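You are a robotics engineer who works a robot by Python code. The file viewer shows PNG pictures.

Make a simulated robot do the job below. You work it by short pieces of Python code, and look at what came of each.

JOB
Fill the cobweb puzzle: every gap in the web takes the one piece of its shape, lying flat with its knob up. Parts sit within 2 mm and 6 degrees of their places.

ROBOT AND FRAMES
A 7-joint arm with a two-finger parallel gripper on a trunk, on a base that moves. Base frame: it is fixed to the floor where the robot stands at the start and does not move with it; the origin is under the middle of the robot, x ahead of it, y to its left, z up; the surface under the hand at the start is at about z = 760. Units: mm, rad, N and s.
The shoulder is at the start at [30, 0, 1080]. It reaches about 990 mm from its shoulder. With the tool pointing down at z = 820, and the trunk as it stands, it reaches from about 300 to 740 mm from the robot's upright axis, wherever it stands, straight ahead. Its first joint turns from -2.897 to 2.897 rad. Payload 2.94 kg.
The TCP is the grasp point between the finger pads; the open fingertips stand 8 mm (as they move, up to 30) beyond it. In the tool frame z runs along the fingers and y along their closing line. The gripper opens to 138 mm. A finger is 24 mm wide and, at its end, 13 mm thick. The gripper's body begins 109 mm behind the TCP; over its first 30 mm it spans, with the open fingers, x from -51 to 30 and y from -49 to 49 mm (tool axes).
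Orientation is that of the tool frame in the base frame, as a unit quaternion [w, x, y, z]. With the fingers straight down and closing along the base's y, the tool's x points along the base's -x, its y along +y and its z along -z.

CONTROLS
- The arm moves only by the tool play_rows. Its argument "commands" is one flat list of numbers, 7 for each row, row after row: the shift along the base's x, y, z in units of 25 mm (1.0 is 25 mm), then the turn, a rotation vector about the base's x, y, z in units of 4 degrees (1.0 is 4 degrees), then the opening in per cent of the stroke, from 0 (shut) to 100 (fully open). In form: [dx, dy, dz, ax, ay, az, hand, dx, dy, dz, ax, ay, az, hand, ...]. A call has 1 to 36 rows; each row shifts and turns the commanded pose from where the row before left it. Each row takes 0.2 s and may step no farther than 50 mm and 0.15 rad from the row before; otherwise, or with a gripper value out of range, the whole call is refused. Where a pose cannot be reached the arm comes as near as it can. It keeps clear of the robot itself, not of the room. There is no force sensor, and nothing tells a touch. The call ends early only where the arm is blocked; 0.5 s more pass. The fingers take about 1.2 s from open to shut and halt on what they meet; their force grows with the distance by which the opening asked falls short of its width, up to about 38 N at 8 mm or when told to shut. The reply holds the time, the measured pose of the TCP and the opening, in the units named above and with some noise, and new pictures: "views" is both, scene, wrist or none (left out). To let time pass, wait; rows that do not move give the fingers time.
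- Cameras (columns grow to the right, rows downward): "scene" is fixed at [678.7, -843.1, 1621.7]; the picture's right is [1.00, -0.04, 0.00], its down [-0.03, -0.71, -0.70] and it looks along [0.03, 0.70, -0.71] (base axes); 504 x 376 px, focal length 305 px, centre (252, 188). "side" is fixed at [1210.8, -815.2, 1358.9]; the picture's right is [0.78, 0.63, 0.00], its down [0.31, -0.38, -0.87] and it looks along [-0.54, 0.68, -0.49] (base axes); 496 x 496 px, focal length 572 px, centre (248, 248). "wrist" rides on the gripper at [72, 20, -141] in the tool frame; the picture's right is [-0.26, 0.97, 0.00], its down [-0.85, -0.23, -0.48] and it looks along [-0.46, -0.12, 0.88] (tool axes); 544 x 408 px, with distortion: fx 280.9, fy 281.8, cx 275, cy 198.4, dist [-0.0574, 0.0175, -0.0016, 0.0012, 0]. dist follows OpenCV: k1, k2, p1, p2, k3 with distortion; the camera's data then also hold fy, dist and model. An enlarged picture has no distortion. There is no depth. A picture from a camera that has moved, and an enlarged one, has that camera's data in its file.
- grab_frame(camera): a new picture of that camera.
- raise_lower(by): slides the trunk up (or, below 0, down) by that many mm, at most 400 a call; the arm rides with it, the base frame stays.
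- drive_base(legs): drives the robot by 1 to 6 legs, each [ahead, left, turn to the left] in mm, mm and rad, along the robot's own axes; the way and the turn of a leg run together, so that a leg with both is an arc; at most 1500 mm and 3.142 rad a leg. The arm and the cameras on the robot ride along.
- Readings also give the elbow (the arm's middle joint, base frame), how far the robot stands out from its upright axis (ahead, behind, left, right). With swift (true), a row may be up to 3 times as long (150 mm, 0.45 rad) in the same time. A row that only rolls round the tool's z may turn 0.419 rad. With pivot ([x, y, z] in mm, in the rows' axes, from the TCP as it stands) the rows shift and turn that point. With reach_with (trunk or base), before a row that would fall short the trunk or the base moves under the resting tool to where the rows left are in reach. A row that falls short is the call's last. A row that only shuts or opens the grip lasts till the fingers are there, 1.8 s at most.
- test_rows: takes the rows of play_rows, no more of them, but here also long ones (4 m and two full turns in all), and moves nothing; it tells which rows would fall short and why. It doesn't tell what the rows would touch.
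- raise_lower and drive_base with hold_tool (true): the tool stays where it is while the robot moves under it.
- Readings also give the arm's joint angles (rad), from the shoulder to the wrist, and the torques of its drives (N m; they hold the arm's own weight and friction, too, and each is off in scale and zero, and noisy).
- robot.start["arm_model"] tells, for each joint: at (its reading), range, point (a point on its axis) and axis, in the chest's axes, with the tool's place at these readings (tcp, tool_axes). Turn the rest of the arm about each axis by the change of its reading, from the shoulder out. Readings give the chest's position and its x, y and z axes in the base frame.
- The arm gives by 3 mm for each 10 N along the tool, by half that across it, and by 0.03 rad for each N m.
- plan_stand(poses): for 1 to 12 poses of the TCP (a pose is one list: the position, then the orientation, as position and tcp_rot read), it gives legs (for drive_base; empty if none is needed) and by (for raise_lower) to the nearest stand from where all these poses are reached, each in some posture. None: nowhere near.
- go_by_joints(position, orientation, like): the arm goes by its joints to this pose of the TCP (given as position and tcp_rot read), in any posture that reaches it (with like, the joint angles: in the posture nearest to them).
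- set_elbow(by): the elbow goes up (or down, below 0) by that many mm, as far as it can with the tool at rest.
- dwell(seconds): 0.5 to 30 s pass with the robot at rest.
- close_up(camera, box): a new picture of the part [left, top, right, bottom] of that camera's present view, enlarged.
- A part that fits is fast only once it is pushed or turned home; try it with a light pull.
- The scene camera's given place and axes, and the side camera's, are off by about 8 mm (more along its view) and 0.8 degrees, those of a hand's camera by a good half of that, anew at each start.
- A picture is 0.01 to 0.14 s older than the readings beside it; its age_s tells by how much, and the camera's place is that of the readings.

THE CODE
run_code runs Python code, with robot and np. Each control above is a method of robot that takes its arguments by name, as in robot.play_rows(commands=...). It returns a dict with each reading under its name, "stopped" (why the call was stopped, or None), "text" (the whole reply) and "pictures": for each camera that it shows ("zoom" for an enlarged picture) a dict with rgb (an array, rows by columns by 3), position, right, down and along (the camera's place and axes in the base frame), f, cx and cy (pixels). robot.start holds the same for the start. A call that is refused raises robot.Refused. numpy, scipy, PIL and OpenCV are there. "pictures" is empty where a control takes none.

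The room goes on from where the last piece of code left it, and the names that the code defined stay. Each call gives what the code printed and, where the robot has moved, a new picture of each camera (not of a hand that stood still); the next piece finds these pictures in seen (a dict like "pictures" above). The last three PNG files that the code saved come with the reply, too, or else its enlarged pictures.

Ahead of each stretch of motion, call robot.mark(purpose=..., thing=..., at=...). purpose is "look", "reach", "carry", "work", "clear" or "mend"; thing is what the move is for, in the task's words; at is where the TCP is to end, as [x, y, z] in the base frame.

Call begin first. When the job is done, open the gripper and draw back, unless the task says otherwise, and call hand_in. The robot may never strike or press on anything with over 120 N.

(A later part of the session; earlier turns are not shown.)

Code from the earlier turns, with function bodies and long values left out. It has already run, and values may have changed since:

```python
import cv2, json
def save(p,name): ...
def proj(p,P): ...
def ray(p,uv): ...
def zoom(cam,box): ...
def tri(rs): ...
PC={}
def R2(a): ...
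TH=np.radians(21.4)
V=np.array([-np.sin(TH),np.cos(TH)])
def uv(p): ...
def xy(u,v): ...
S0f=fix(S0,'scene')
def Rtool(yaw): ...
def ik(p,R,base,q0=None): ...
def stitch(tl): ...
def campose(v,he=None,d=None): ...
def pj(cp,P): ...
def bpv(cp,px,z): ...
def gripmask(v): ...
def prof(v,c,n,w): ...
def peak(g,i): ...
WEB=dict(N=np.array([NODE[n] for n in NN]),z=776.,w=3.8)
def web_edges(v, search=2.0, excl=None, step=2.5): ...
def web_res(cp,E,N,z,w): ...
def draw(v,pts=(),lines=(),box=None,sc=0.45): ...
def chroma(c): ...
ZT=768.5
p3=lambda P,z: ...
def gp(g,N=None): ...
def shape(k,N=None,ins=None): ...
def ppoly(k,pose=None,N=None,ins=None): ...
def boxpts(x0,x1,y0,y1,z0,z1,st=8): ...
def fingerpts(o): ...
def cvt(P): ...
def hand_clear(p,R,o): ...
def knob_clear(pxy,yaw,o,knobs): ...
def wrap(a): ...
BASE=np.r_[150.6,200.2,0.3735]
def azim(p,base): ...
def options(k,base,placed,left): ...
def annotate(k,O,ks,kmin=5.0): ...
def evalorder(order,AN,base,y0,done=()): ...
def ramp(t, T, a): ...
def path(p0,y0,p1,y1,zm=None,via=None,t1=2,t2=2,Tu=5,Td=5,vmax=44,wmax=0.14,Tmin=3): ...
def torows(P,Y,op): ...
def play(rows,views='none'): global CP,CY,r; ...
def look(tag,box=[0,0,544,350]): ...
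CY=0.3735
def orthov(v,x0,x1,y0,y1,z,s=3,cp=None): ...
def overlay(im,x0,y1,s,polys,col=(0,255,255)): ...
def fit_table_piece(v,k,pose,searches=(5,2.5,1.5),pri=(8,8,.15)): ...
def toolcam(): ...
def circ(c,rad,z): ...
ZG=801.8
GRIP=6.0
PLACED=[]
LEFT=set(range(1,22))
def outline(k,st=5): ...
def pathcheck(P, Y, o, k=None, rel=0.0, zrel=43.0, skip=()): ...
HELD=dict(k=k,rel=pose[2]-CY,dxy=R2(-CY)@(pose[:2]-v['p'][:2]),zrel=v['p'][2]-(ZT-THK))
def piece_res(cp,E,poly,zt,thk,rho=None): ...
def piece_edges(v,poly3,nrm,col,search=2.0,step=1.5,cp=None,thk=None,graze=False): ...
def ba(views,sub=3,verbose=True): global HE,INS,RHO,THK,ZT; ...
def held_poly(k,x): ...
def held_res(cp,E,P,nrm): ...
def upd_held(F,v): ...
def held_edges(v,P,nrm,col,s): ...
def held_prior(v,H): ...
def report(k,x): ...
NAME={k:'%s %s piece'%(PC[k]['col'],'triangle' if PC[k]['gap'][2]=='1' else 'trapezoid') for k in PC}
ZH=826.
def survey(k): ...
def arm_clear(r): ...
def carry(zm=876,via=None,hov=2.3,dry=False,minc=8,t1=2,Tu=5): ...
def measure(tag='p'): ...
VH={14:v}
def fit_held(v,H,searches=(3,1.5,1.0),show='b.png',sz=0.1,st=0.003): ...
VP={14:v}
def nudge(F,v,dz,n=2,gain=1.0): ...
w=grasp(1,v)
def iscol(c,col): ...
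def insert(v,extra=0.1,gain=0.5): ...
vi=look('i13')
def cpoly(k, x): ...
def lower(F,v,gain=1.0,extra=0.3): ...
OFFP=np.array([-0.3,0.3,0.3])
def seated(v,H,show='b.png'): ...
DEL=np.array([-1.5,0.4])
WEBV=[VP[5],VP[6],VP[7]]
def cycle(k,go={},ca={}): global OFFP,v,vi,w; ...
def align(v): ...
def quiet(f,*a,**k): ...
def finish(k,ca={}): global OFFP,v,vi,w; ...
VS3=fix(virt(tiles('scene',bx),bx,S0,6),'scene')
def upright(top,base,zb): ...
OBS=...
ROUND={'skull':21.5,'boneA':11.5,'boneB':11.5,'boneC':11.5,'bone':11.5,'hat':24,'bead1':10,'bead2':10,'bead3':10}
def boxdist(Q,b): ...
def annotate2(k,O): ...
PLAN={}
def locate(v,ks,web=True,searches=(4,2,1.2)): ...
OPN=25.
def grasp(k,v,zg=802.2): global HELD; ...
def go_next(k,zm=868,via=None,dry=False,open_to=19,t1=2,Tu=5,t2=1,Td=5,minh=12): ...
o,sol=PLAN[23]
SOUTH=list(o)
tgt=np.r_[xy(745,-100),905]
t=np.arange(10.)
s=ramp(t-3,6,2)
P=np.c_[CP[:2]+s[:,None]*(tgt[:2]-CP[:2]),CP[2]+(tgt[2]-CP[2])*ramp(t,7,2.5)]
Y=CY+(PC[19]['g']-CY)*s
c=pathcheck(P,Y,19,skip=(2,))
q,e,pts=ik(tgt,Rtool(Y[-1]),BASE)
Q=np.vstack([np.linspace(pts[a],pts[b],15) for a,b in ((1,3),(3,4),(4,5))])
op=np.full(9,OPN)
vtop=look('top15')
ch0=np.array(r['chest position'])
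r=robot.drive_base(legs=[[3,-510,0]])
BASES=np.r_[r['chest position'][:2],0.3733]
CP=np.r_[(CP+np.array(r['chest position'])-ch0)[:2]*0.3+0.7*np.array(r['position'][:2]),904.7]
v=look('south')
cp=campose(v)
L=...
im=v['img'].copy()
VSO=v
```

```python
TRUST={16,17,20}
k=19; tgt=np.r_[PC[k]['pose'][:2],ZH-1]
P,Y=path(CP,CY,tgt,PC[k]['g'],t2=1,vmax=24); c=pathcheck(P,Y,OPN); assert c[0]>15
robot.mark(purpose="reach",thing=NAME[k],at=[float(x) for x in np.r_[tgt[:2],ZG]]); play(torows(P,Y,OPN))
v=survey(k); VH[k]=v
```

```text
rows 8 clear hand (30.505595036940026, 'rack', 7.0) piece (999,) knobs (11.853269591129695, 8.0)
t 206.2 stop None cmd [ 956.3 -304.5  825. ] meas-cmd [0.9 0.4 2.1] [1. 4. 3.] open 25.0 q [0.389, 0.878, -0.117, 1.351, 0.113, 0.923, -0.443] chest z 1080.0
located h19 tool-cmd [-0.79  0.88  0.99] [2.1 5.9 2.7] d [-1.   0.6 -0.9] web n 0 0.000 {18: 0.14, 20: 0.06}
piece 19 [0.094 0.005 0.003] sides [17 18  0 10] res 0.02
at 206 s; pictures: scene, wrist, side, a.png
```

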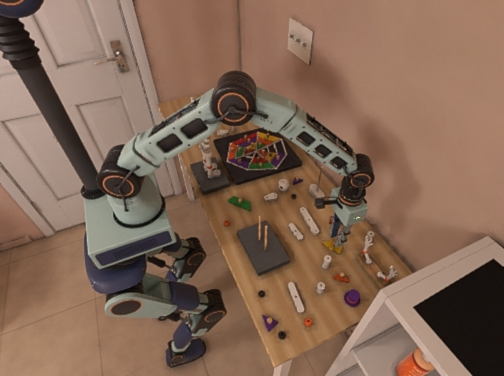

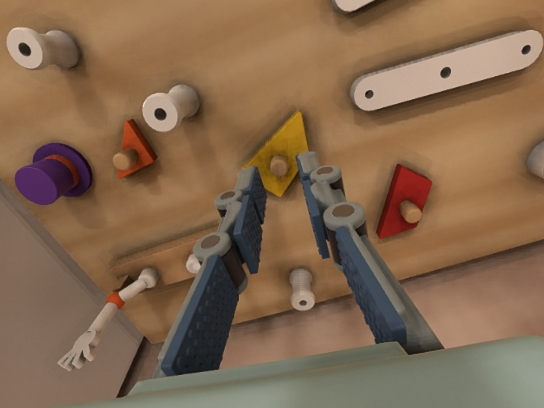

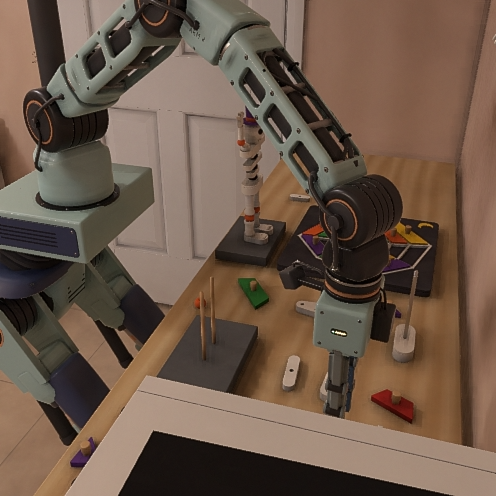

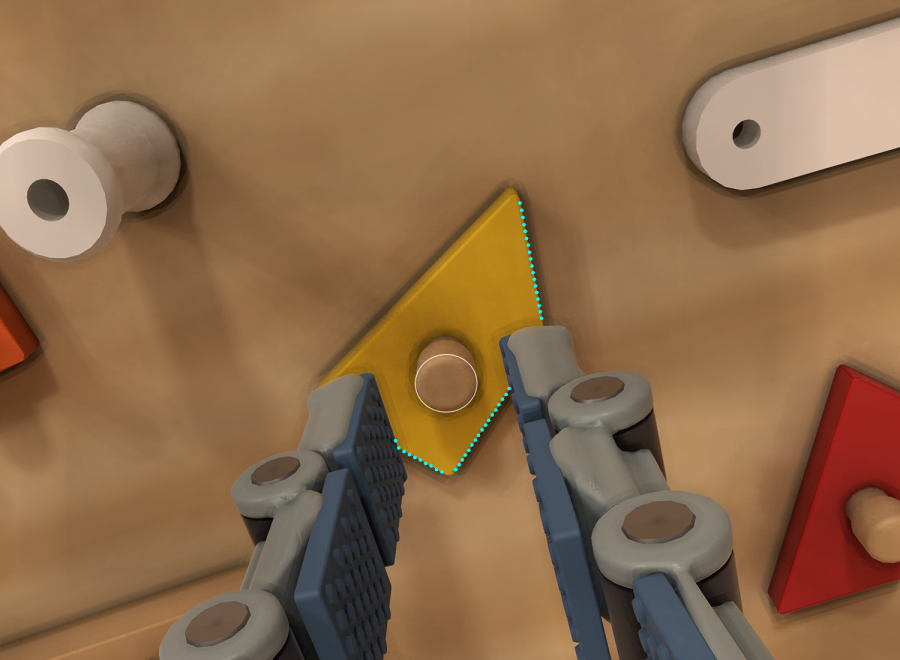

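```python
TRUST={16,17}
pose,E,e=fit_table_piece(v,18,PC[18]['pose'],(4,2,1.2)); print(18,(pose-PC[18]['pose']).round(3),np.bincount(E[:,0].astype(int)),round(e,2)); PC[18]['pose']=pose
def armroom(p,yaw):
    q,e,pts=ik(p,Rtool(yaw),BASES); Q=np.vstack([np.linspace(pts[a],pts[b],15) for a,b in ((1,3),(3,4),(4,5))])
    return round(min(boxdist(cvt(Q),b).min() for b in OBS[:4])-55),round(e,1),q[3].round(2)
for k in SOUTH: print(k,armroom(np.r_[PC[k]['pose'][:2],801],PC[k]['g']),armroom(np.r_[PC[k]['dest'],811],PC[k]['g']+PC[k]['tn']))
locate(v,[]); v['fit']=fit_table_piece(v,19,PC[19]['pose'])
def finish(k,ca={},fresh=False):
    global v,w,vi,OFFP
    w=grasp(k,v); S=[v,w] if fresh else WEBV[-3:]+[w]
    OFFP=np.r_[np.mean([(x['p']-x['CP'])[:2]-R2(x['CY'])@DEL for x in S],0)+R2(PC[k]['g']+PC[k]['tn'])@DEL,1.1]
    if fresh: WEBV.clear()
    v=carry(**ca); VP[k]=v; WEBV.append(v); v=align(v); vi=insert(v,0.7,0.6)
finish(19,dict(zm=868),fresh=True)
```

```text
18 [-0.86   0.199  0.001] [20  0 42 19] 0.05
19 (186, 0.0, 1.36) (67, 0.0, 1.79)
16 (41, 0.0, 2.37) (61, 0.0, 1.01)
20 (203, 0.0, 1.28) (87, 0.0, 1.64)
18 (156, 0.0, 1.15) (85, 0.0, 1.2)
21 (227, 0.0, 1.91) (103, 0.0, 1.35)
17 (128, 0.0, 1.45) (102, 0.0, 1.58)
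located h19 tool-cmd [0.4  0.25 2.02] [1.4 5.7 3.3] d [0.2 0.  0.1] web n 0 0.000 {}
room (28.92309241814476, 'rack')
t 208.2 stop None cmd [ 956.4 -305.3  800. ] meas-cmd [-0.   0.3  1.7] [1. 4. 3.] open 12.9 q [0.393, 0.92, -0.113, 1.351, 0.117, 0.881, -0.445] chest z 1080.0
located c19 tool-cmd [-0.5   1.21  1.78] [0.7 6.9 3.5] d [-0.1  0.1 -0.1] web n 0 0.000 {18: 0.05, 20: 0.4}
gripped: moved [-1.3    0.73   0.001] dxy [ 0.86 -0.41] zrel 41.91 sides [11 28  0  4]
rows 21 clear hand (28.97886459097299, 'rack', 0.0) piece (21.81661635012049, 'skull', 11.3) knobs (11.532694983497496, 18.7)
t 212.7 stop None cmd [680.  131.2 819.1] meas-cmd [0.  0.7 3.4] [ 1.  4. -1.] open 12.9 q [-0.504, 0.665, 0.0, 1.787, 0.007, 0.689, 0.377] chest z 1080.0
arm clear 73
located p19 tool-cmd [0.01 0.06 2.82] [ 0.9  5.6 -0.1] d [-0.3  0.  -0.4] web n 327 0.009 {}
held 19 err [-0.01 -0.32] yaw -0.01 over web 4.02 tilt [ 2. -1.] vs prior [-0.09 -0.01  0.  ] [-0.  0.  0.] bias 0.05 play -0.00 sd [0.09 0.04] 0.09 sides [(11, 0.03), (28, -0.0), (51, 0.01), (4, -0.01)]
t 213.9 stop None cmd [680.  131.4 809.4] meas-cmd [-0.8  0.5  3.8] [-0.  2. -1.] open 12.9 q [-0.51, 0.684, -0.002, 1.787, 0.003, 0.67, 0.382] chest z 1080.0
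located i19 tool-cmd [-0.24  0.68  3.28] [-0.6  2.4 -0.2] d [ 1.   0.3 -0.4] web n 342 0.012 {}
seated? 19 err [-0.1   0.42] yaw -0.01 over web -5.24 play 0.00 slip [(12, [0.06, 0.11]), (28, [-0.03, 0.0]), (5, [-0.46, 0.06])]
slip 0.10
at 214 s; pictures: scene, wrist, side, b.png
```

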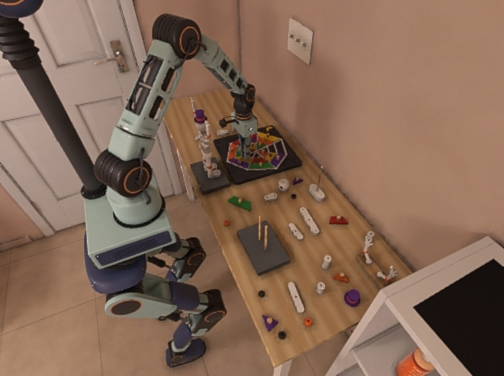

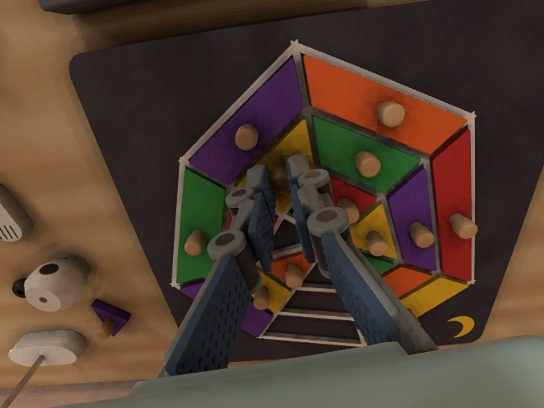

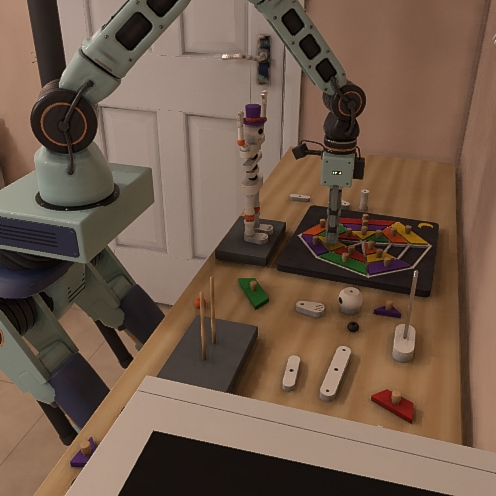

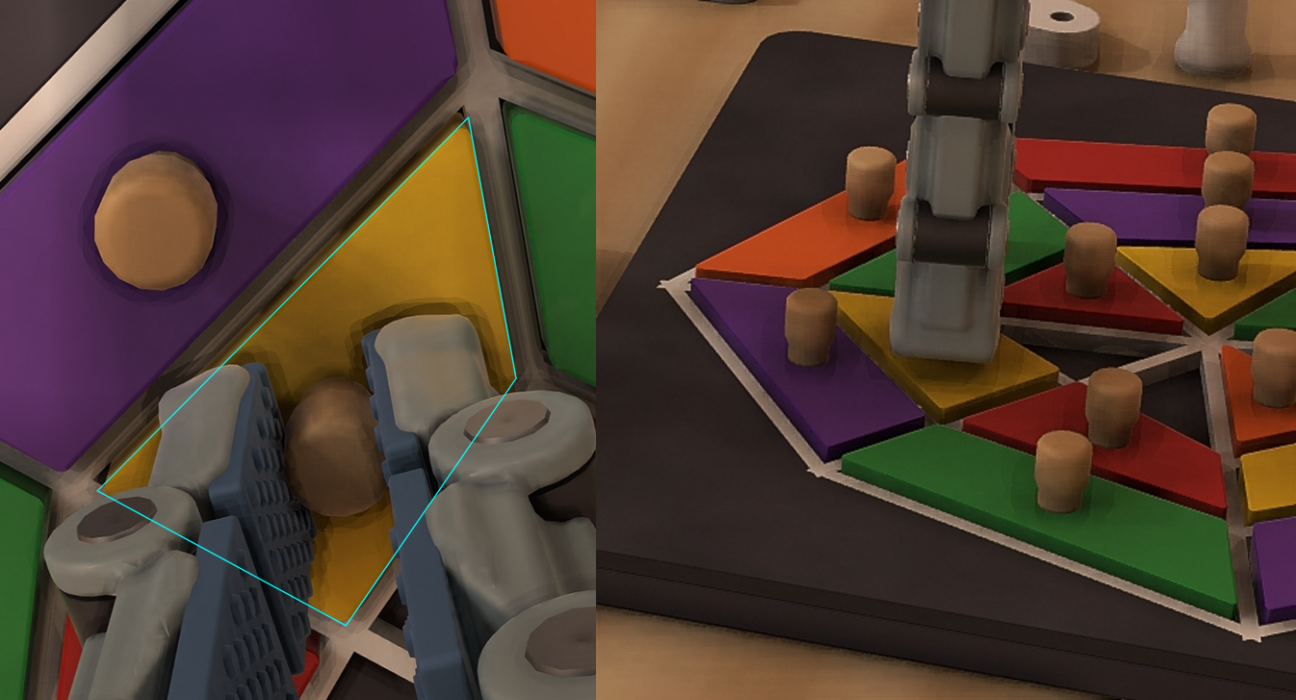

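```python
k=16; s=PC[k]['pose'][:2]; d=PC[k]['dest']; tn=wrap(-PC[k]['pose'][2])
for gd in (-7,0,3):
    g_=TH+np.radians(gd); out=[]
    for via in (xy(655,-255),xy(670,-270),xy(680,-285)):
        P,Y=path(CP,CY,np.r_[s,ZH],g_,zm=853,via=via,t1=2,t2=1); out.append(np.round(quiet(pathcheck,P,Y,25,skip=(19,))[0]))
    for via in (None,xy(725,-255),xy(735,-275)):
        P,Y=path(np.r_[s,801],g_,np.r_[d,819],g_+tn,zm=864,via=via,t1=2,t2=3,Td=6,vmax=42); out.append(np.round(quiet(pathcheck,P,Y,13,k,PC[k]['pose'][2]-g_,42)).tolist()+[len(P)])
    print(gd,out)
```

```text
-7 [0.0, 16.0, 27.0, [27.0, 51.0, 26.0, 24], [29.0, 30.0, 26.0, 24], [29.0, 20.0, 26.0, 24]]
0 [4.0, 20.0, 34.0, [34.0, 51.0, 26.0, 24], [34.0, 30.0, 26.0, 24], [34.0, 20.0, 26.0, 24]]
3 [4.0, 22.0, 35.0, [30.0, 51.0, 26.0, 24], [30.0, 30.0, 26.0, 24], [30.0, 20.0, 26.0, 24]]
at 214 s; pictures: none, as the robot has not moved
```

```python
def finish(k,ca={}):
    global v,w,vi,OFFP
    w=grasp(k,v); S=WEBV[-3:]+[w]
    OFFP=np.r_[np.mean([(x['p']-x['CP'])[:2]-R2(x['CY'])@DEL for x in S],0)+R2(PC[k]['g']+PC[k]['tn'])@DEL,np.mean([(x['p']-x['CP'])[2] for x in S])-0.8]
    v=carry(**ca); VP[k]=v; WEBV.append(v); v=align(v); vi=insert(v,0.7,0.6)
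PC[16]['g']=TH+np.radians(-1); PC[16]['tn']=tn
cycle(16,go=dict(zm=853,via=xy(680,-285)),ca=dict(zm=864))
```

```text
rows 14 clear hand (32.60468009010447, 'skel hand R', 9.7) piece (999,) knobs (11.853269591129695, 14.0)
rows 3 clear hand (34.6222119123247, 'skel head', 2.0) piece (999,) knobs (12.86357213437693, 0.0)
t 214.5 stop None cmd [680.  131.4 809.4] meas-cmd [-0.4  1.2  1.7] [-0.  2. -1.] open 18.8 q [-0.51, 0.688, -0.002, 1.787, 0.003, 0.665, 0.382] chest z 1079.9
t 217.5 stop None cmd [ 656.  -100.8  825. ] meas-cmd [-1.8  0.9 -0.6] [-2.  2.  2.] open 24.6 q [-0.154, 0.36, -0.051, 2.37, 0.042, 0.415, 0.082] chest z 1080.0
located h16 tool-cmd [-0.73  0.7   1.17] [-2.1  3.2  3.7] d [ 0.3 -0.3  1. ] web n 148 0.016 {}
piece 16 [0.185 0.094 0.001] sides [33 20  0  2] res 0.02
room (38.26443529858846, 'skel hand R')
t 219.6 stop None cmd [ 655.6 -101.6  800.8] meas-cmd [-1.2  1.5  1.2] [-3.  4.  2.] open 13.2 q [-0.147, 0.433, -0.042, 2.37, 0.051, 0.342, 0.075] chest z 1080.0
located c16 tool-cmd [-0.6   1.56  1.62] [-2.2  5.2  4.3] d [ 0.4 -0.3  0. ] web n 105 0.009 {}
gripped: moved [-0.453  0.71   0.001] dxy [ 0.7  -0.24] zrel 42.61 sides [37 29  0  5]
rows 23 clear hand (34.431622941916245, 'skel hand R', 5.3) piece (50.69775246837877, 'stand', 5.7) knobs (24.96406580620456, 17.3)
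t 224.6 stop None cmd [832.8 202.1 819.2] meas-cmd [1.2 1.8 0.5] [-3. -3.  2.] open 13.2 q [-0.213, 1.086, 0.394, 1.012, -0.394, 1.108, -1.599] chest z 1079.7
arm clear 68
located p16 tool-cmd [ 2.62 -0.18  1.3 ] [-2.7 -5.4  0.9] d [-0.1 -0.7 -0. ] web n 179 0.017 {}
held 16 err [0.55 0.01] yaw -0.04 over web 1.83 tilt [-1. -0.] vs prior [0.18 0.08 0.01] [-2. -1.  0.] bias 0.13 play -0.29 sd [0.04 0.06] 0.07 sides [(37, 0.02), (29, 0.01), (70, -0.0), (6, -0.01)]
t 225.7 stop None cmd [832.5 202.1 811.6] meas-cmd [-0.2  2.6  0.8] [-3. -3.  0.] open 13.2 q [-0.215, 1.094, 0.391, 1.016, -0.396, 1.096, -1.597] chest z 1079.7
located i16 tool-cmd [ 2.27 -0.15  1.35] [-2.9 -5.2 -0.5] d [ 0.  -0.7  0.3] web n 180 0.018 {}
seated? 16 err [-0.13  0.03] yaw -0.05 over web -5.66 play 0.39 slip [(37, [0.16, 0.2]), (29, [0.09, 0.14]), (6, [0.2, 0.22])]
slip 0.21
at 226 s; pictures: scene, wrist, side, a.png, b.png
```

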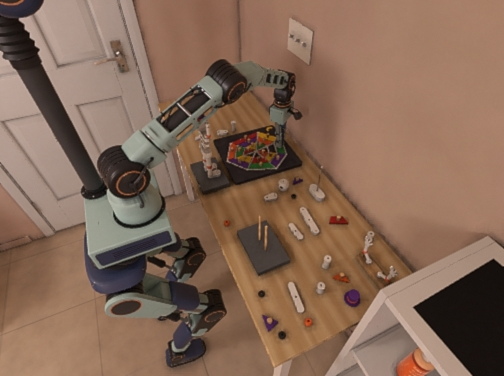

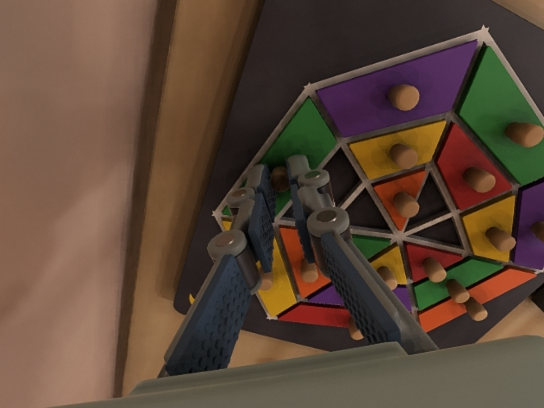

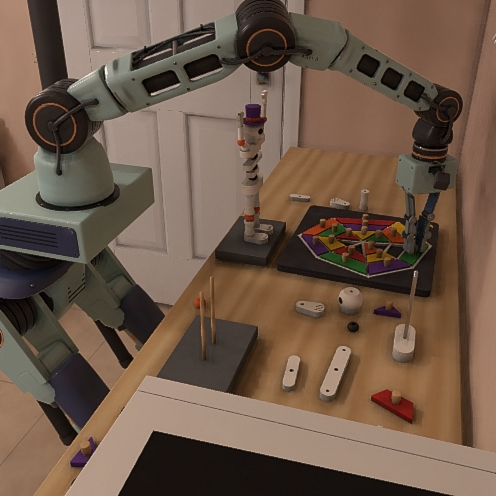

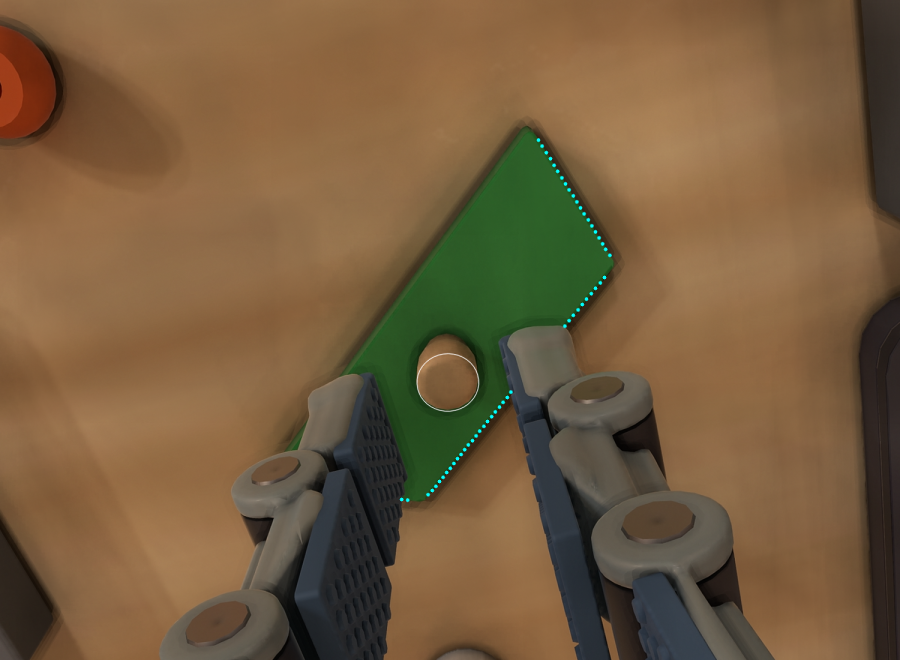

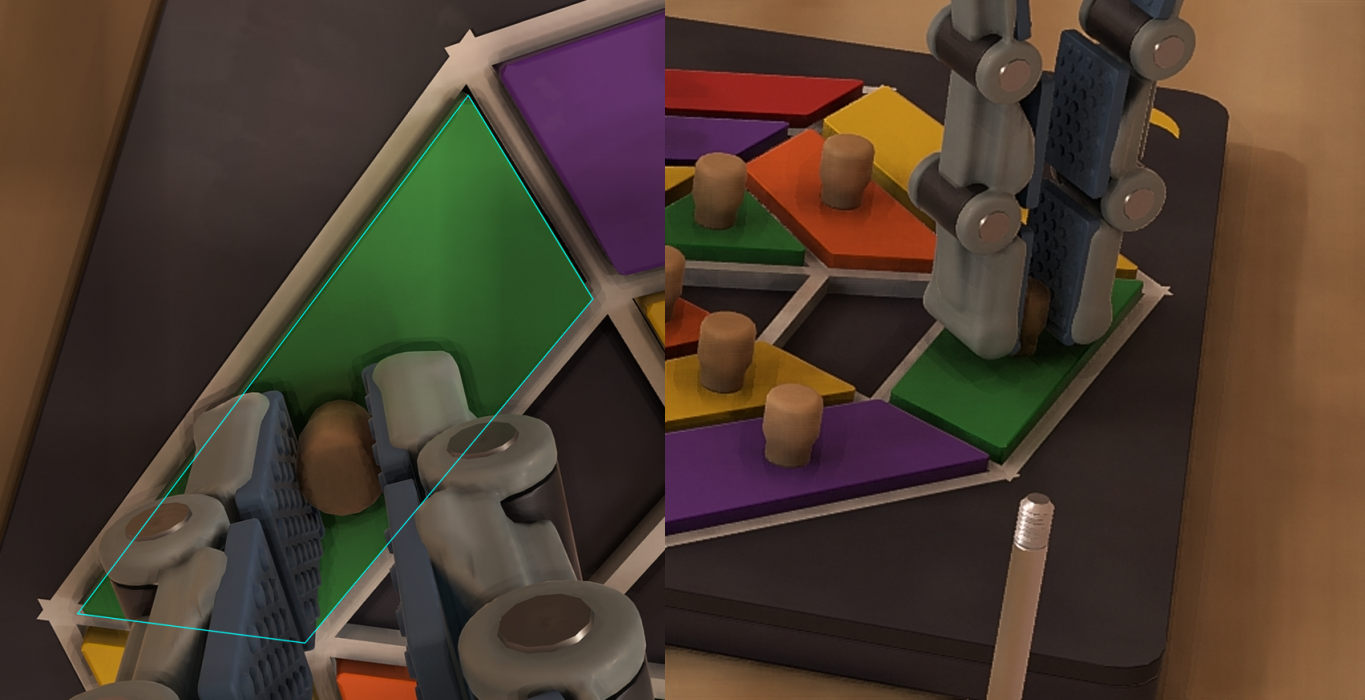

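```python
k=20; pose,E,e=fit_table_piece(VH[19],20,PC[20]['pose'],(3,1.5)); print((pose-PC[20]['pose']).round(2),e); PC[20]['pose']=(pose+PC[20]['pose'])/2
tn=wrap(-PC[k]['pose'][2]); print(np.degrees(tn),np.degrees(PC[k]['tn']))
for gd in (62,65,68,71):
    g_=TH+np.radians(gd); print(gd,hand_clear(np.r_[PC[k]['pose'][:2],801],Rtool(g_),25),[(round(knob_clear(PC[k]['dest'],g_+tn,19,[PC[j]['dest']]),1),j) for j in (2,19,5,6,7)])
PC[k]['g']=TH+np.radians(65); PC[k]['tn']=tn
go_next(20,zm=868,via=xy(760,-420),t2=3,Td=5,dry=True)
P,Y=path(np.r_[PC[k]['pose'][:2],801],PC[k]['g'],np.r_[PC[k]['dest'],819],PC[k]['g']+tn,zm=878,t1=3,t2=3,Td=6,vmax=42); pathcheck(P,Y,13,k,PC[k]['pose'][2]-PC[k]['g'],42)
```

```text
[ 1.68 -1.25  0.  ] 0.1049246616451106
-133.08442681972224 -135.76346228690872
62 (11.00264691913226, 'boneA') [(4.5, 2), (6.9, 19), (33.9, 5), (41.4, 6), (27.7, 7)]
65 (12.977399850942739, 'boneA') [(4.1, 2), (7.2, 19), (33.7, 5), (41.9, 6), (28.8, 7)]
68 (15.014883169198576, 'boneA') [(3.7, 2), (7.3, 19), (33.3, 5), (42.2, 6), (29.6, 7)]
71 (16.91940116832076, 'boneA') [(3.3, 2), (7.4, 19), (32.8, 5), (42.3, 6), (30.4, 7)]
rows 23 clear hand (18.087359988717463, 'boneA', 21.0) piece (999,) knobs (11.853269591129672, 23.0)
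rows 3 clear hand (37.24276488126611, 'back wall', 0.0) piece (999,) knobs (46.10562615284845, 0.0)
NOT RUN [[ 833.  202.  812.]
 [ 833.  202.  815.]
 [ 833.  202.  830.]
 [ 832.  198.  849.]
 [ 832.  177.  865.]
 [ 833.  138.  868.]
 [ 835.   95.  868.]
 [ 838.   53.  868.]
 [ 842.   11.  868.]
 [ 847.  -31.  868.]
 [ 853.  -72.  868.]
 [ 861. -114.  868.]
 [ 869. -155.  868.]
 [ 879. -196.  868.]
 [ 890. -236.  868.]
 [ 902. -276.  868.]
 [ 915. -316.  868.]
 [ 929. -356.  868.]
 [ 943. -392.  868.]
 [ 952. -412.  866.]
 [ 953. -415.  855.]
 [ 953. -415.  838.]
 [ 953. -415.  827.]
 [ 953. -415.  825.]]
rows 25 clear hand (13.751102353117009, 'boneA', 0.0) piece (24.0, 'boneA', 5.3) knobs (4.172799613097046, 23.7)
at 226 s; pictures: none, as the robot has not moved
```

```python
PC[20]['g']=TH+np.radians(63); WEBV.append(vi)
v=go_next(20,zm=868,via=xy(760,-420),t2=3,Td=5); VH[20]=v
save(draw(v,sc=.42),'a.png')
c=proj(S0f,CP); save(cv2.resize(zoom('scene',[c[0]-42,c[1]-25,c[0]+42,c[1]+38])['rgb'],None,fx=1.7,fy=1.7,interpolation=cv2.INTER_CUBIC),'b.png')
Pb=tri([(VS3['position'],ray(VS3,np.array((437,559.)))),(campose(VSO)[0],bpv(campose(VSO),np.array((457,378))/.42,700)-campose(VSO)[0])]); print('boneA top',uv(Pb),Pb[2],'in tool',v['R'].T@(Pb-np.r_[v['fit'][0][:2],802]))
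```

```text
rows 23 clear hand (17.501955543658713, 'boneA', 21.0) piece (999,) knobs (11.8532695911297, 23.0)
rows 3 clear hand (37.24276488126611, 'back wall', 0.0) piece (999,) knobs (46.10562615284845, 0.0)
t 226.3 stop None cmd [832.5 202.1 811.6] meas-cmd [-0.1  2.7  0.8] [-3. -3.  0.] open 19.1 q [-0.215, 1.094, 0.391, 1.016, -0.396, 1.096, -1.597] chest z 1079.7
t 231.2 stop None cmd [ 953.  -415.1  825. ] meas-cmd [-1.8  0.6  1.2] [0. 3. 0.] open 24.7 q [0.728, 0.92, 0.145, 1.272, -0.14, 0.96, -1.658] chest z 1079.7
located h20 tool-cmd [-0.85 -0.7   1.1 ] [ 0.4  0.3 -1. ] d [ 0.  -0.1 -0.1] web n 0 0.000 {18: 0.14}
piece 20 [-0.744 -0.156  0.001] sides [31 21 12] res 0.04
boneA top [ 717.47894437 -681.29340296] 805.9344999326513 in tool [-39.03121499  39.68756516  -3.90750104]
at 231 s; pictures: scene, wrist, side, a.png, b.png
```

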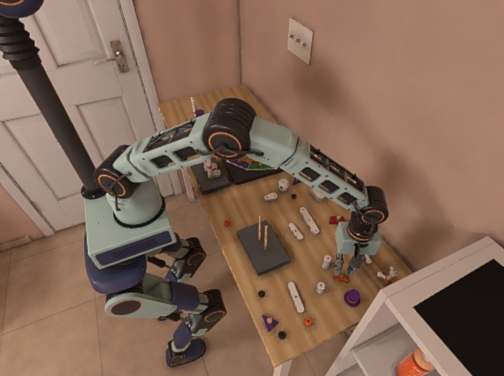

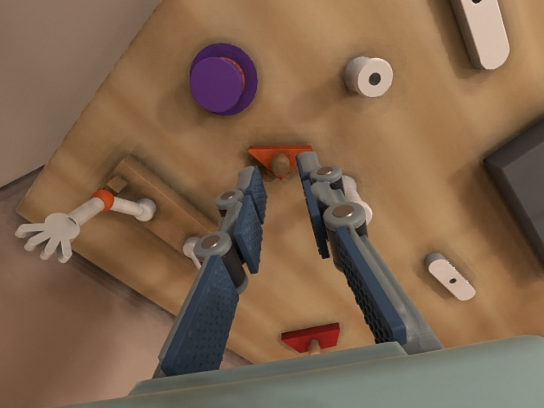

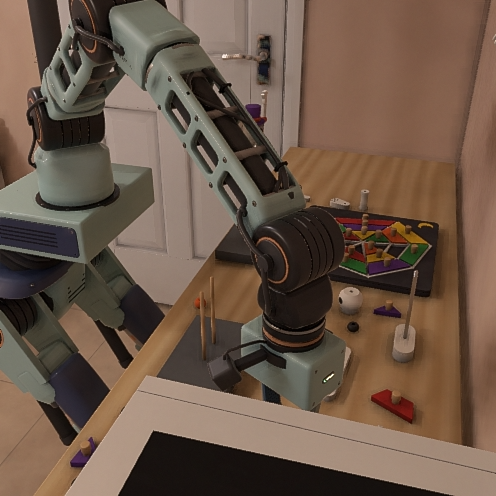

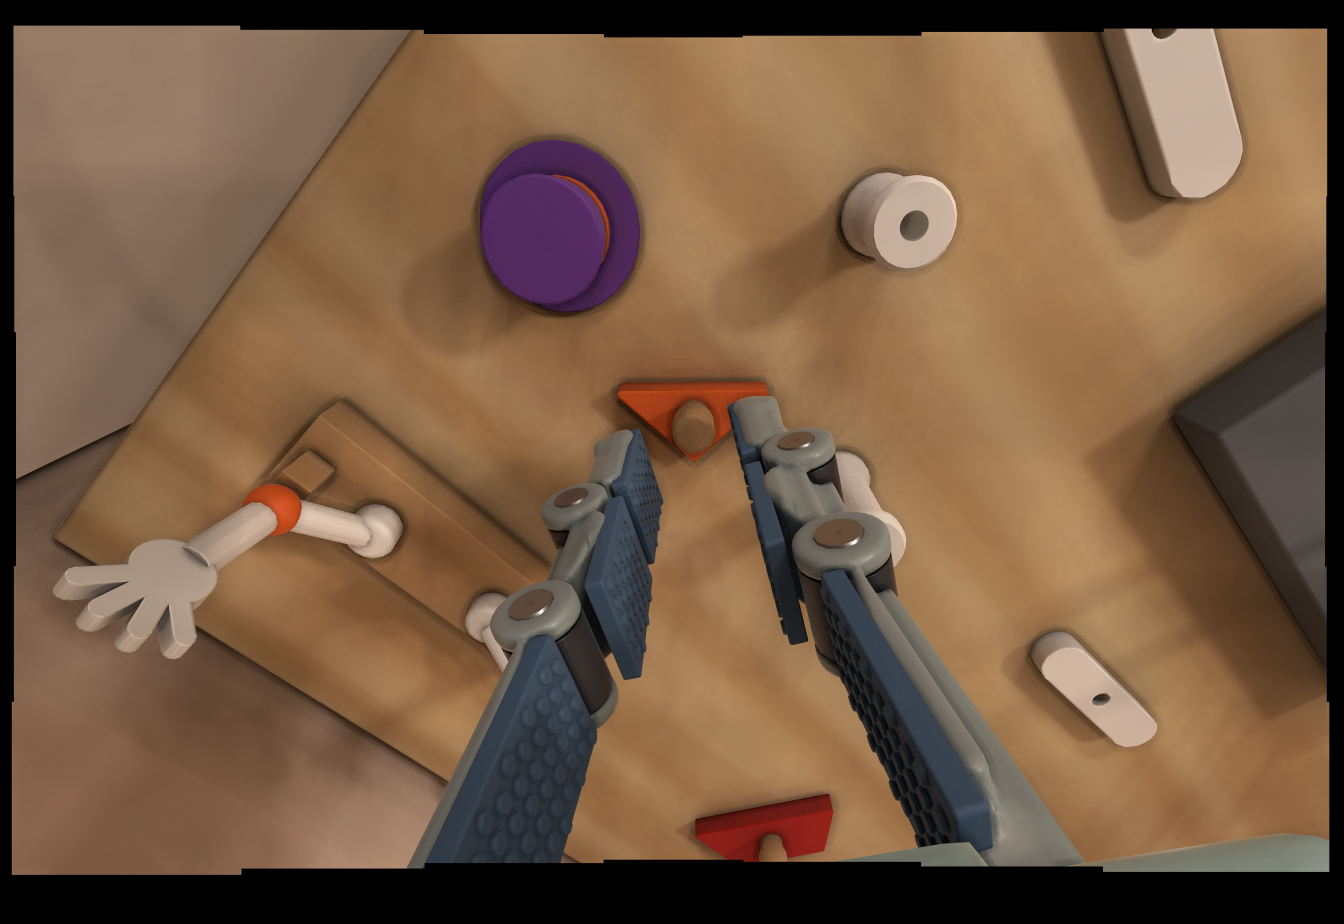

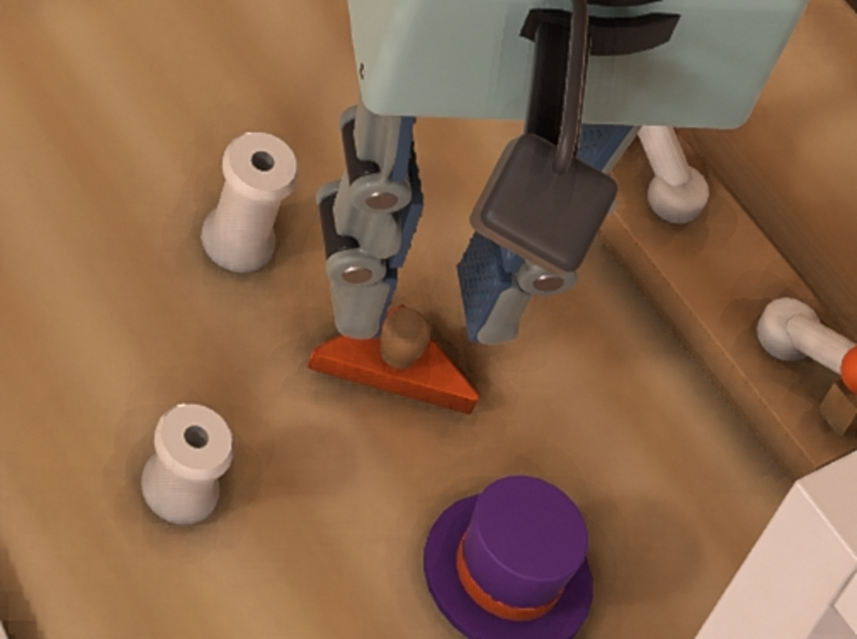

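```python
finish(20,dict(zm=876,t1=3))
```

```text
room (11.844253912572064, 'boneA')
t 233.2 stop None cmd [ 952.7 -415.8  800.9] meas-cmd [0.1 0.  0.9] [0. 3. 0.] open 12.9 q [0.728, 0.958, 0.141, 1.271, -0.145, 0.923, -1.656] chest z 1079.7
located c20 tool-cmd [ 0.78 -1.43  1.89] [-0.2  1.5 -1.3] d [ 0.2  0.1 -0. ] web n 0 0.000 {18: 0.19}
gripped: moved [ 1.756 -0.28  -0.004] dxy [ 1.77 -0.38] zrel 42.94 sides [32  6  6]
rows 25 clear hand (13.438266889368844, 'boneA', 0.0) piece (21.056269896087997, 'boneA', 5.3) knobs (3.828982252965538, 23.7)
NOT RUN [[ 953. -416.  801.]
 [ 953. -416.  805.]
 [ 953. -416.  826.]
 [ 953. -416.  851.]
 [ 951. -413.  871.]
 [ 944. -395.  876.]
 [ 929. -362.  876.]
 [ 914. -326.  876.]
 [ 898. -290.  876.]
 [ 882. -254.  876.]
 [ 867. -218.  876.]
 [ 851. -182.  876.]
 [ 836. -146.  876.]
 [ 820. -110.  876.]
 [ 804.  -74.  876.]
 [ 789.  -38.  876.]
 [ 773.   -2.  876.]
 [ 758.   34.  876.]
 [ 742.   70.  876.]
 [ 726.  105.  876.]
 [ 712.  138.  874.]
 [ 704.  156.  864.]
 [ 703.  159.  848.]
 [ 703.  159.  832.]
 [ 703.  159.  822.]
 [ 703.  159.  820.]]
Traceback (most recent call last):
  File "code75", line 1, in <module>
    finish(20,dict(zm=876,t1=3))
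    ~~~~~~^^^^^^^^^^^^^^^^^^^^^^
  File "code72", line 6, in finish
    v=carry(**ca); VP[k]=v; WEBV.append(v); v=align(v); vi=insert(v,0.7,0.6)
                                              ~~~~~^^^
  File "code52", line 4, in align
    F=v['F']; assert F is not None and np.linalg.norm(F['err'][:2])<5 and abs(F['err'][2])<.1 and F['sd'][:2].max()<.3,'odd fit'
      ~^^^^^
TypeError: 'NoneType' object is not subscriptable
at 233 s; pictures: scene, wrist, side, 4286_zoom.png, 4287_zoom.png, 4288_zoom.png
```

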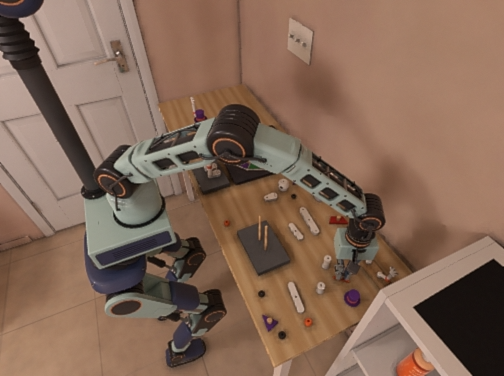

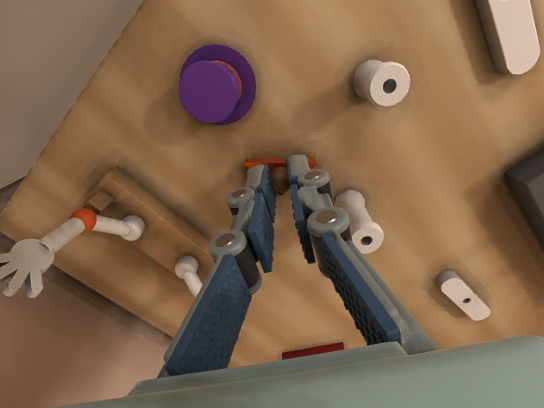

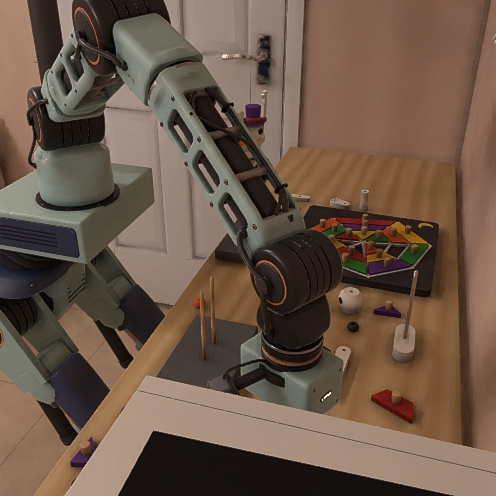

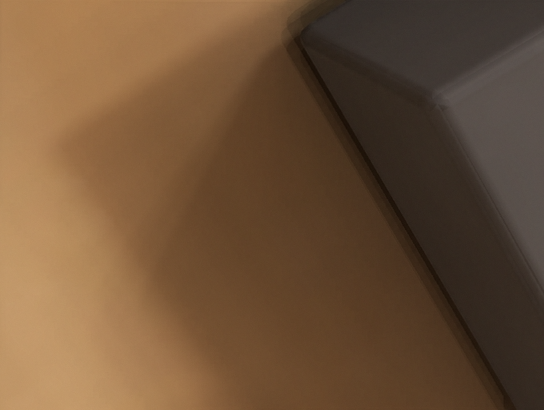

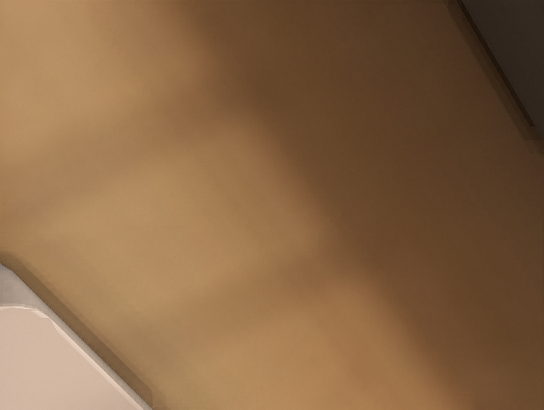

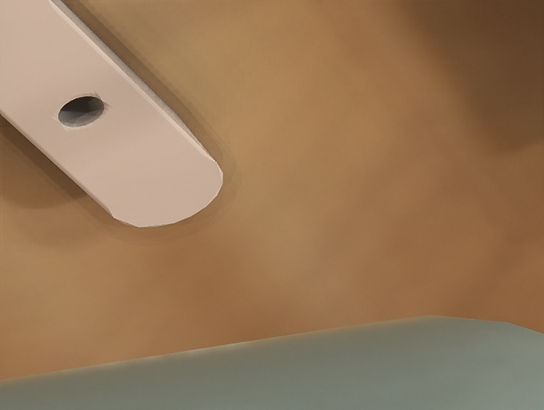

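```python
WEBV[:]=[x for x in WEBV if x is not None]
def carry(zm=876,via=None,hov=2.3,dry=False,minc=8,t1=2,Tu=5,minh=15):
    k=HELD['k']; want=-HELD['rel']; y1=PC[k]['g']+PC[k]['tn']; y1+=wrap(want-y1)
    tgt=np.r_[PC[k]['dest']-R2(y1)@HELD['dxy']-OFFP[:2],WEB['z']+hov+HELD['zrel']-OFFP[2]]
    P,Y=path(CP,CY,tgt,y1,zm=zm,via=via,t1=t1,t2=3,Tu=Tu,Td=6,vmax=42); c=pathcheck(P,Y,13,k,HELD['rel'],HELD['zrel'])
    assert not(dry or c[0]<minh or c[1]<minc or c[2]<4),'NOT RUN'
    robot.mark(purpose="carry",thing=NAME[k],at=[float(x) for x in tgt-[0,0,hov+5]])
    play(torows(P,Y,GRIP)); LEFT.discard(k); print('arm clear',arm_clear(r)); return measure()
HELD['sxy']=0.5
v=carry(zm=876,t1=3,hov=8.5,minh=12); VP[20]=v; WEBV.append(v)
```

```text
rows 25 clear hand (13.438266889368844, 'boneA', 0.0) piece (21.056269896087997, 'boneA', 5.3) knobs (3.9142320565913273, 25.0)
Traceback (most recent call last):
  File "code76", line 11, in <module>
    v=carry(zm=876,t1=3,hov=8.5,minh=12); VP[20]=v; WEBV.append(v)
  File "code76", line 7, in carry
    assert not(dry or c[0]<minh or c[1]<minc or c[2]<4),'NOT RUN'
           ^^^^^^^^^^^^^^^^^^^^^^^^^^^^^^^^^^^^^^^^^^^^
AssertionError: NOT RUN
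at 233 s; pictures: none, as the robot has not moved
```

```python
def carry(zm=876,via=None,hov=2.3,dry=False,minc=8,t1=2,Tu=5,minh=15,mink=4):
    k=HELD['k']; want=-HELD['rel']; y1=PC[k]['g']+PC[k]['tn']; y1+=wrap(want-y1)
    tgt=np.r_[PC[k]['dest']-R2(y1)@HELD['dxy']-OFFP[:2],WEB['z']+hov+HELD['zrel']-OFFP[2]]
    P,Y=path(CP,CY,tgt,y1,zm=zm,via=via,t1=t1,t2=3,Tu=Tu,Td=6,vmax=42); c=pathcheck(P,Y,13,k,HELD['rel'],HELD['zrel'])
    assert not(dry or c[0]<minh or c[1]<minc or c[2]<mink),'NOT RUN'
    robot.mark(purpose="carry",thing=NAME[k],at=[float(x) for x in tgt-[0,0,hov+5]])
    play(torows(P,Y,GRIP)); LEFT.discard(k); print('arm clear',arm_clear(r)); return measure()
v=carry(zm=876,t1=3,hov=7.5,minh=12,mink=3); VP[20]=v; WEBV.append(v)
```

```text
rows 25 clear hand (13.438266889368844, 'boneA', 0.0) piece (21.056269896087997, 'boneA', 5.3) knobs (3.828982252965538, 25.0)
t 238.5 stop None cmd [703.1 159.4 825.3] meas-cmd [-0.5  0.8  0.7] [10.  2.  3.] open 12.9 q [-0.688, 0.742, -0.257, 1.646, 0.258, 0.782, 1.531] chest z 1079.7
arm clear 89
located p20 tool-cmd [0.29 1.84 1.34] [9.9 4.8 4.6] d [ 0.3 -0.5 -0.5] web n 201 0.015 {}
held 20 err [-0.68  0.15] yaw 0.22 over web 7.69 tilt [9. 6.] vs prior [-0.06  0.09  0.  ] [-1.  0.  0.] bias 0.08 play -0.52 sd [0.11 0.09] 0.18 sides [(30, 0.01), (6, 0.11), (6, 0.02)]
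at 239 s; pictures: scene, wrist, side, b.png
```

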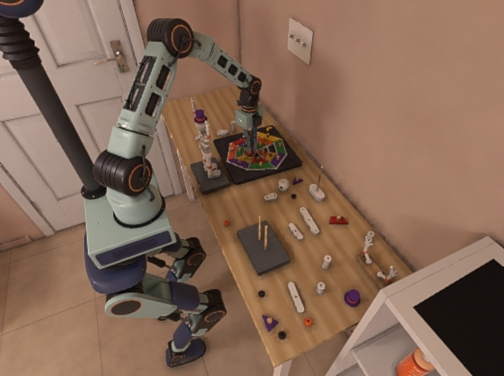

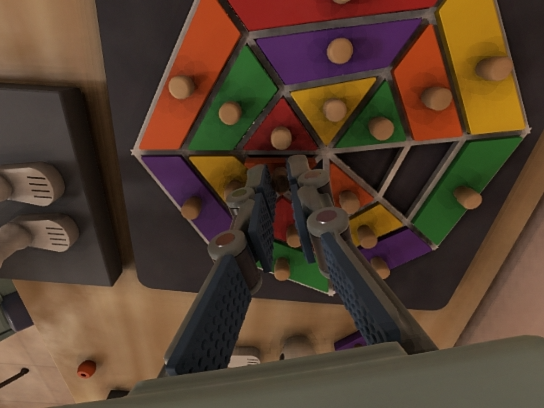

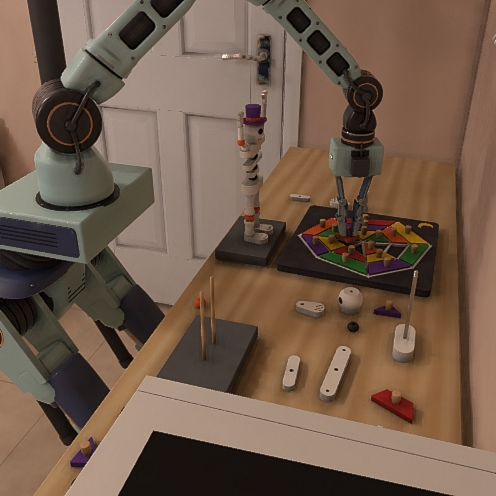

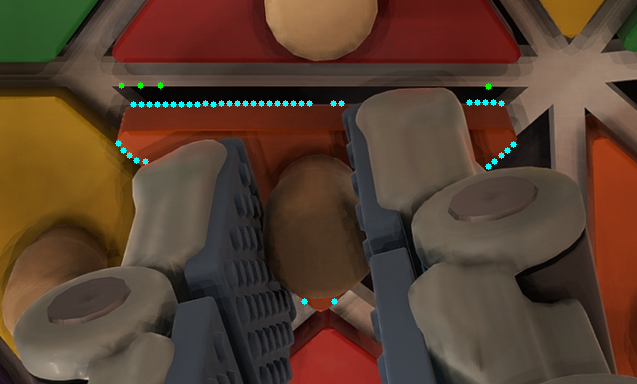

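```python
def settle(v):
    F=v['F']; assert F is not None and np.linalg.norm(F['err'][:2])<5 and abs(F['err'][2])<.1 and F['sd'][:2].max()<.3,'odd fit'
    a=nudge(F,v,0,n=1,gain=.9)[0]; dz=-(F['zb']-WEB['z']-1.2); g=GRIP/1.38
    play([a+[0,0,.2*dz/25,0,0,0,0],[0,0,.5*dz/25,0,0,0,g],[0,0,.3*dz/25,0,0,0,g]]); return measure('q')
v=settle(v); v=align(v); vi=insert(v,0.7,0.6)
```

```text
t 239.4 stop None cmd [703.7 159.3 818.8] meas-cmd [-0.5  1.5  1.5] [9. 5. 4.] open 12.9 q [-0.686, 0.756, -0.253, 1.641, 0.26, 0.775, 1.527] chest z 1079.7
located q20 tool-cmd [0.62 2.73 1.8 ] [9.2 5.5 5.3] d [ 0.4 -0.5  0.2] web n 199 0.017 {}
held 20 err [0.21 0.84] yaw 0.21 over web 1.66 tilt [8. 6.] vs prior [-0.02 -0.04  0.  ] [-0.  0.  0.] bias 0.07 play -0.74 sd [0.11 0.09] 0.19 sides [(31, 0.0), (6, 0.09), (6, 0.01)]
t 239.9 stop None cmd [703.5 158.7 818.6] meas-cmd [-0.1  0.7  1. ] [10.  2.  3.] open 12.9 q [-0.684, 0.754, -0.253, 1.644, 0.26, 0.771, 1.525] chest z 1079.7
located q20 tool-cmd [0.67 2.27 1.96] [9.7 4.6 5.5] d [ 0.6 -0.1  0.6] web n 195 0.014 {}
held 20 err [ 0.16 -0.16] yaw 0.25 over web 1.56 tilt [8. 6.] vs prior [0.01 0.03 0.  ] [0. 0. 0.] bias 0.07 play 0.12 sd [0.13 0.1 ] 0.27 sides [(7, 0.02), (6, 0.09), (6, 0.02)]
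t 241.3 stop None cmd [703.4 158.8 811.3] meas-cmd [-0.5  0.4  1.4] [9. 5. 4.] open 12.9 q [-0.681, 0.768, -0.25, 1.642, 0.265, 0.761, 1.522] chest z 1079.7
located i20 tool-cmd [1.01 2.14 2.29] [9.3 6.4 5.5] d [ 0.5 -0.   0.1] web n 175 0.016 {}
seated? 20 err [ 0.33 -0.22] yaw 0.22 over web -5.38 play 0.25 slip [(6, [-0.13, 0.22]), (6, [0.12, 0.15])]
slip 0.19
at 241 s; pictures: scene, wrist, side, b.png
```

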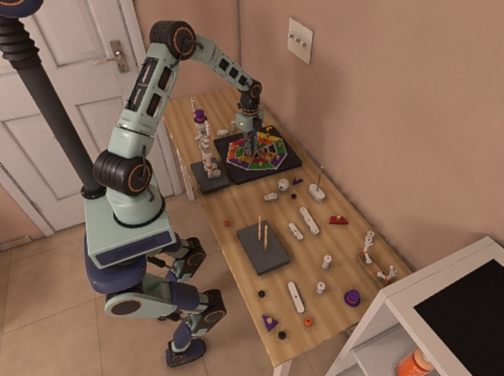

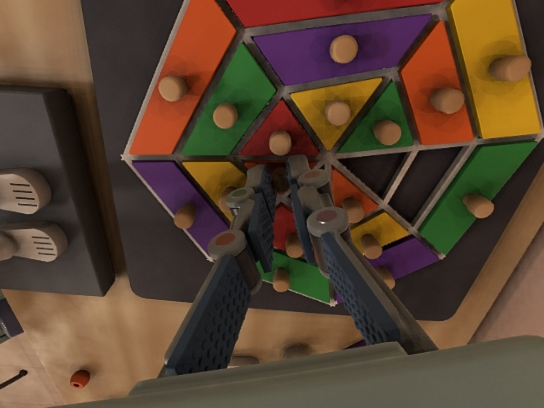

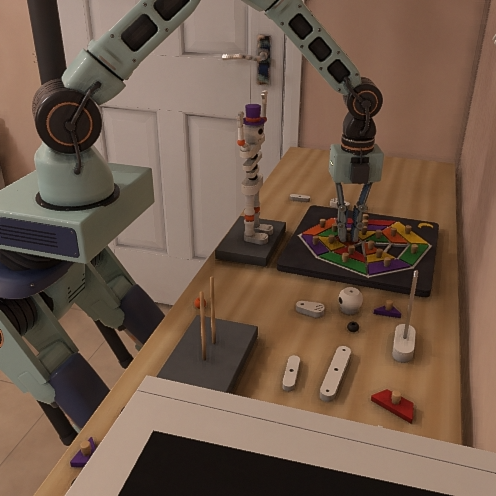

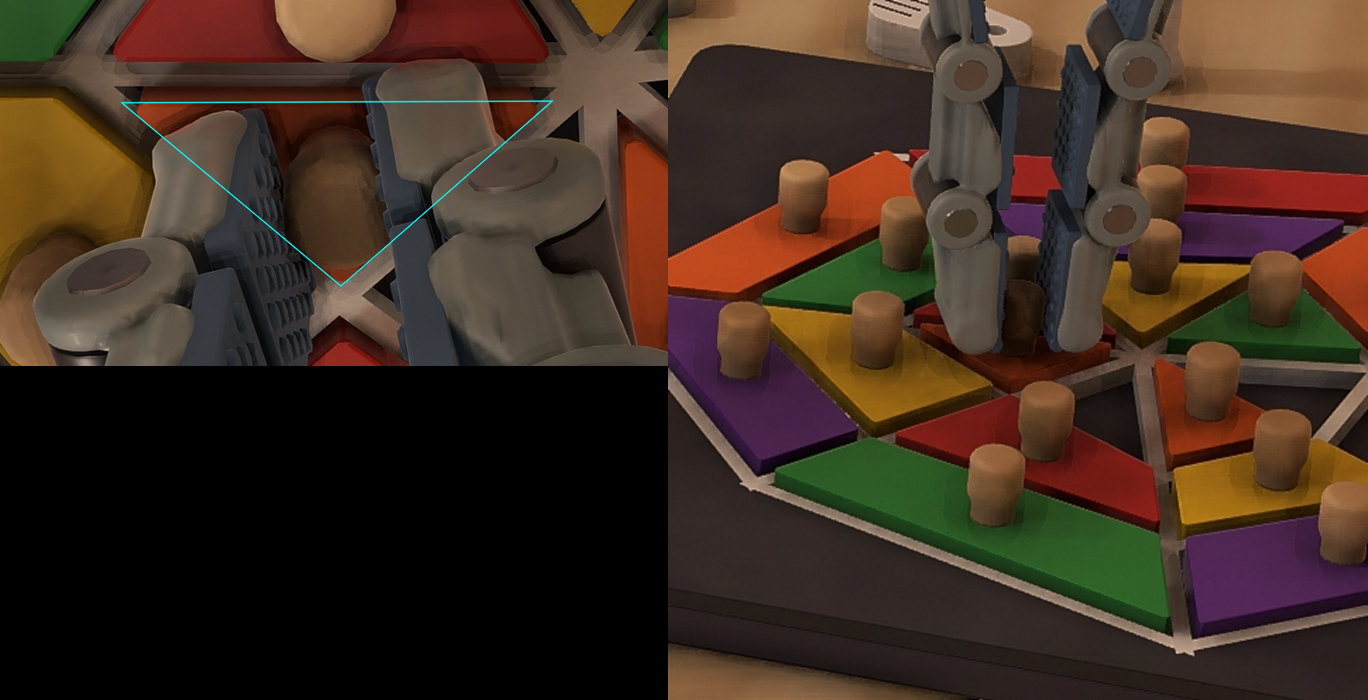

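```python
k=18; s=PC[k]['pose'][:2]; d=PC[k]['dest']; tn=wrap(-PC[k]['pose'][2]); print(np.degrees(tn))
for gd in (-86,-80,-76):
    g_=TH+np.radians(gd); out=[]
    for via in (xy(760,-380),xy(745,-400),xy(735,-420)):
        P,Y=path(CP,CY,np.r_[s,ZH],g_,zm=862,via=via,t1=3,t2=2); out.append(np.round(quiet(pathcheck,P,Y,25,skip=(20,))).tolist())
    for via in (xy(775,-400),xy(760,-410),xy(750,-420)):
        P,Y=path(np.r_[s,801],g_,np.r_[d,819],g_+tn,zm=868,via=via,t1=2,t2=3,Td=6,vmax=42); out.append(np.round(quiet(pathcheck,P,Y,13,k,PC[k]['pose'][2]-g_,42)).tolist()+[len(P)])
    print(gd,out)
```

```text
100.18749305064752
-86 [[26.0, 999.0, 2.0], [28.0, 999.0, 2.0], [29.0, 999.0, 2.0], [31.0, 22.0, 14.0, 25], [34.0, 22.0, 14.0, 26], [34.0, 22.0, 14.0, 28]]
-80 [[26.0, 999.0, 2.0], [28.0, 999.0, 2.0], [29.0, 999.0, 2.0], [32.0, 22.0, 12.0, 25], [34.0, 22.0, 12.0, 26], [34.0, 22.0, 12.0, 28]]
-76 [[26.0, 999.0, 2.0], [28.0, 999.0, 2.0], [29.0, 999.0, 2.0], [32.0, 22.0, 10.0, 25], [32.0, 22.0, 10.0, 26], [32.0, 22.0, 10.0, 28]]
at 241 s; pictures: none, as the robot has not moved
```

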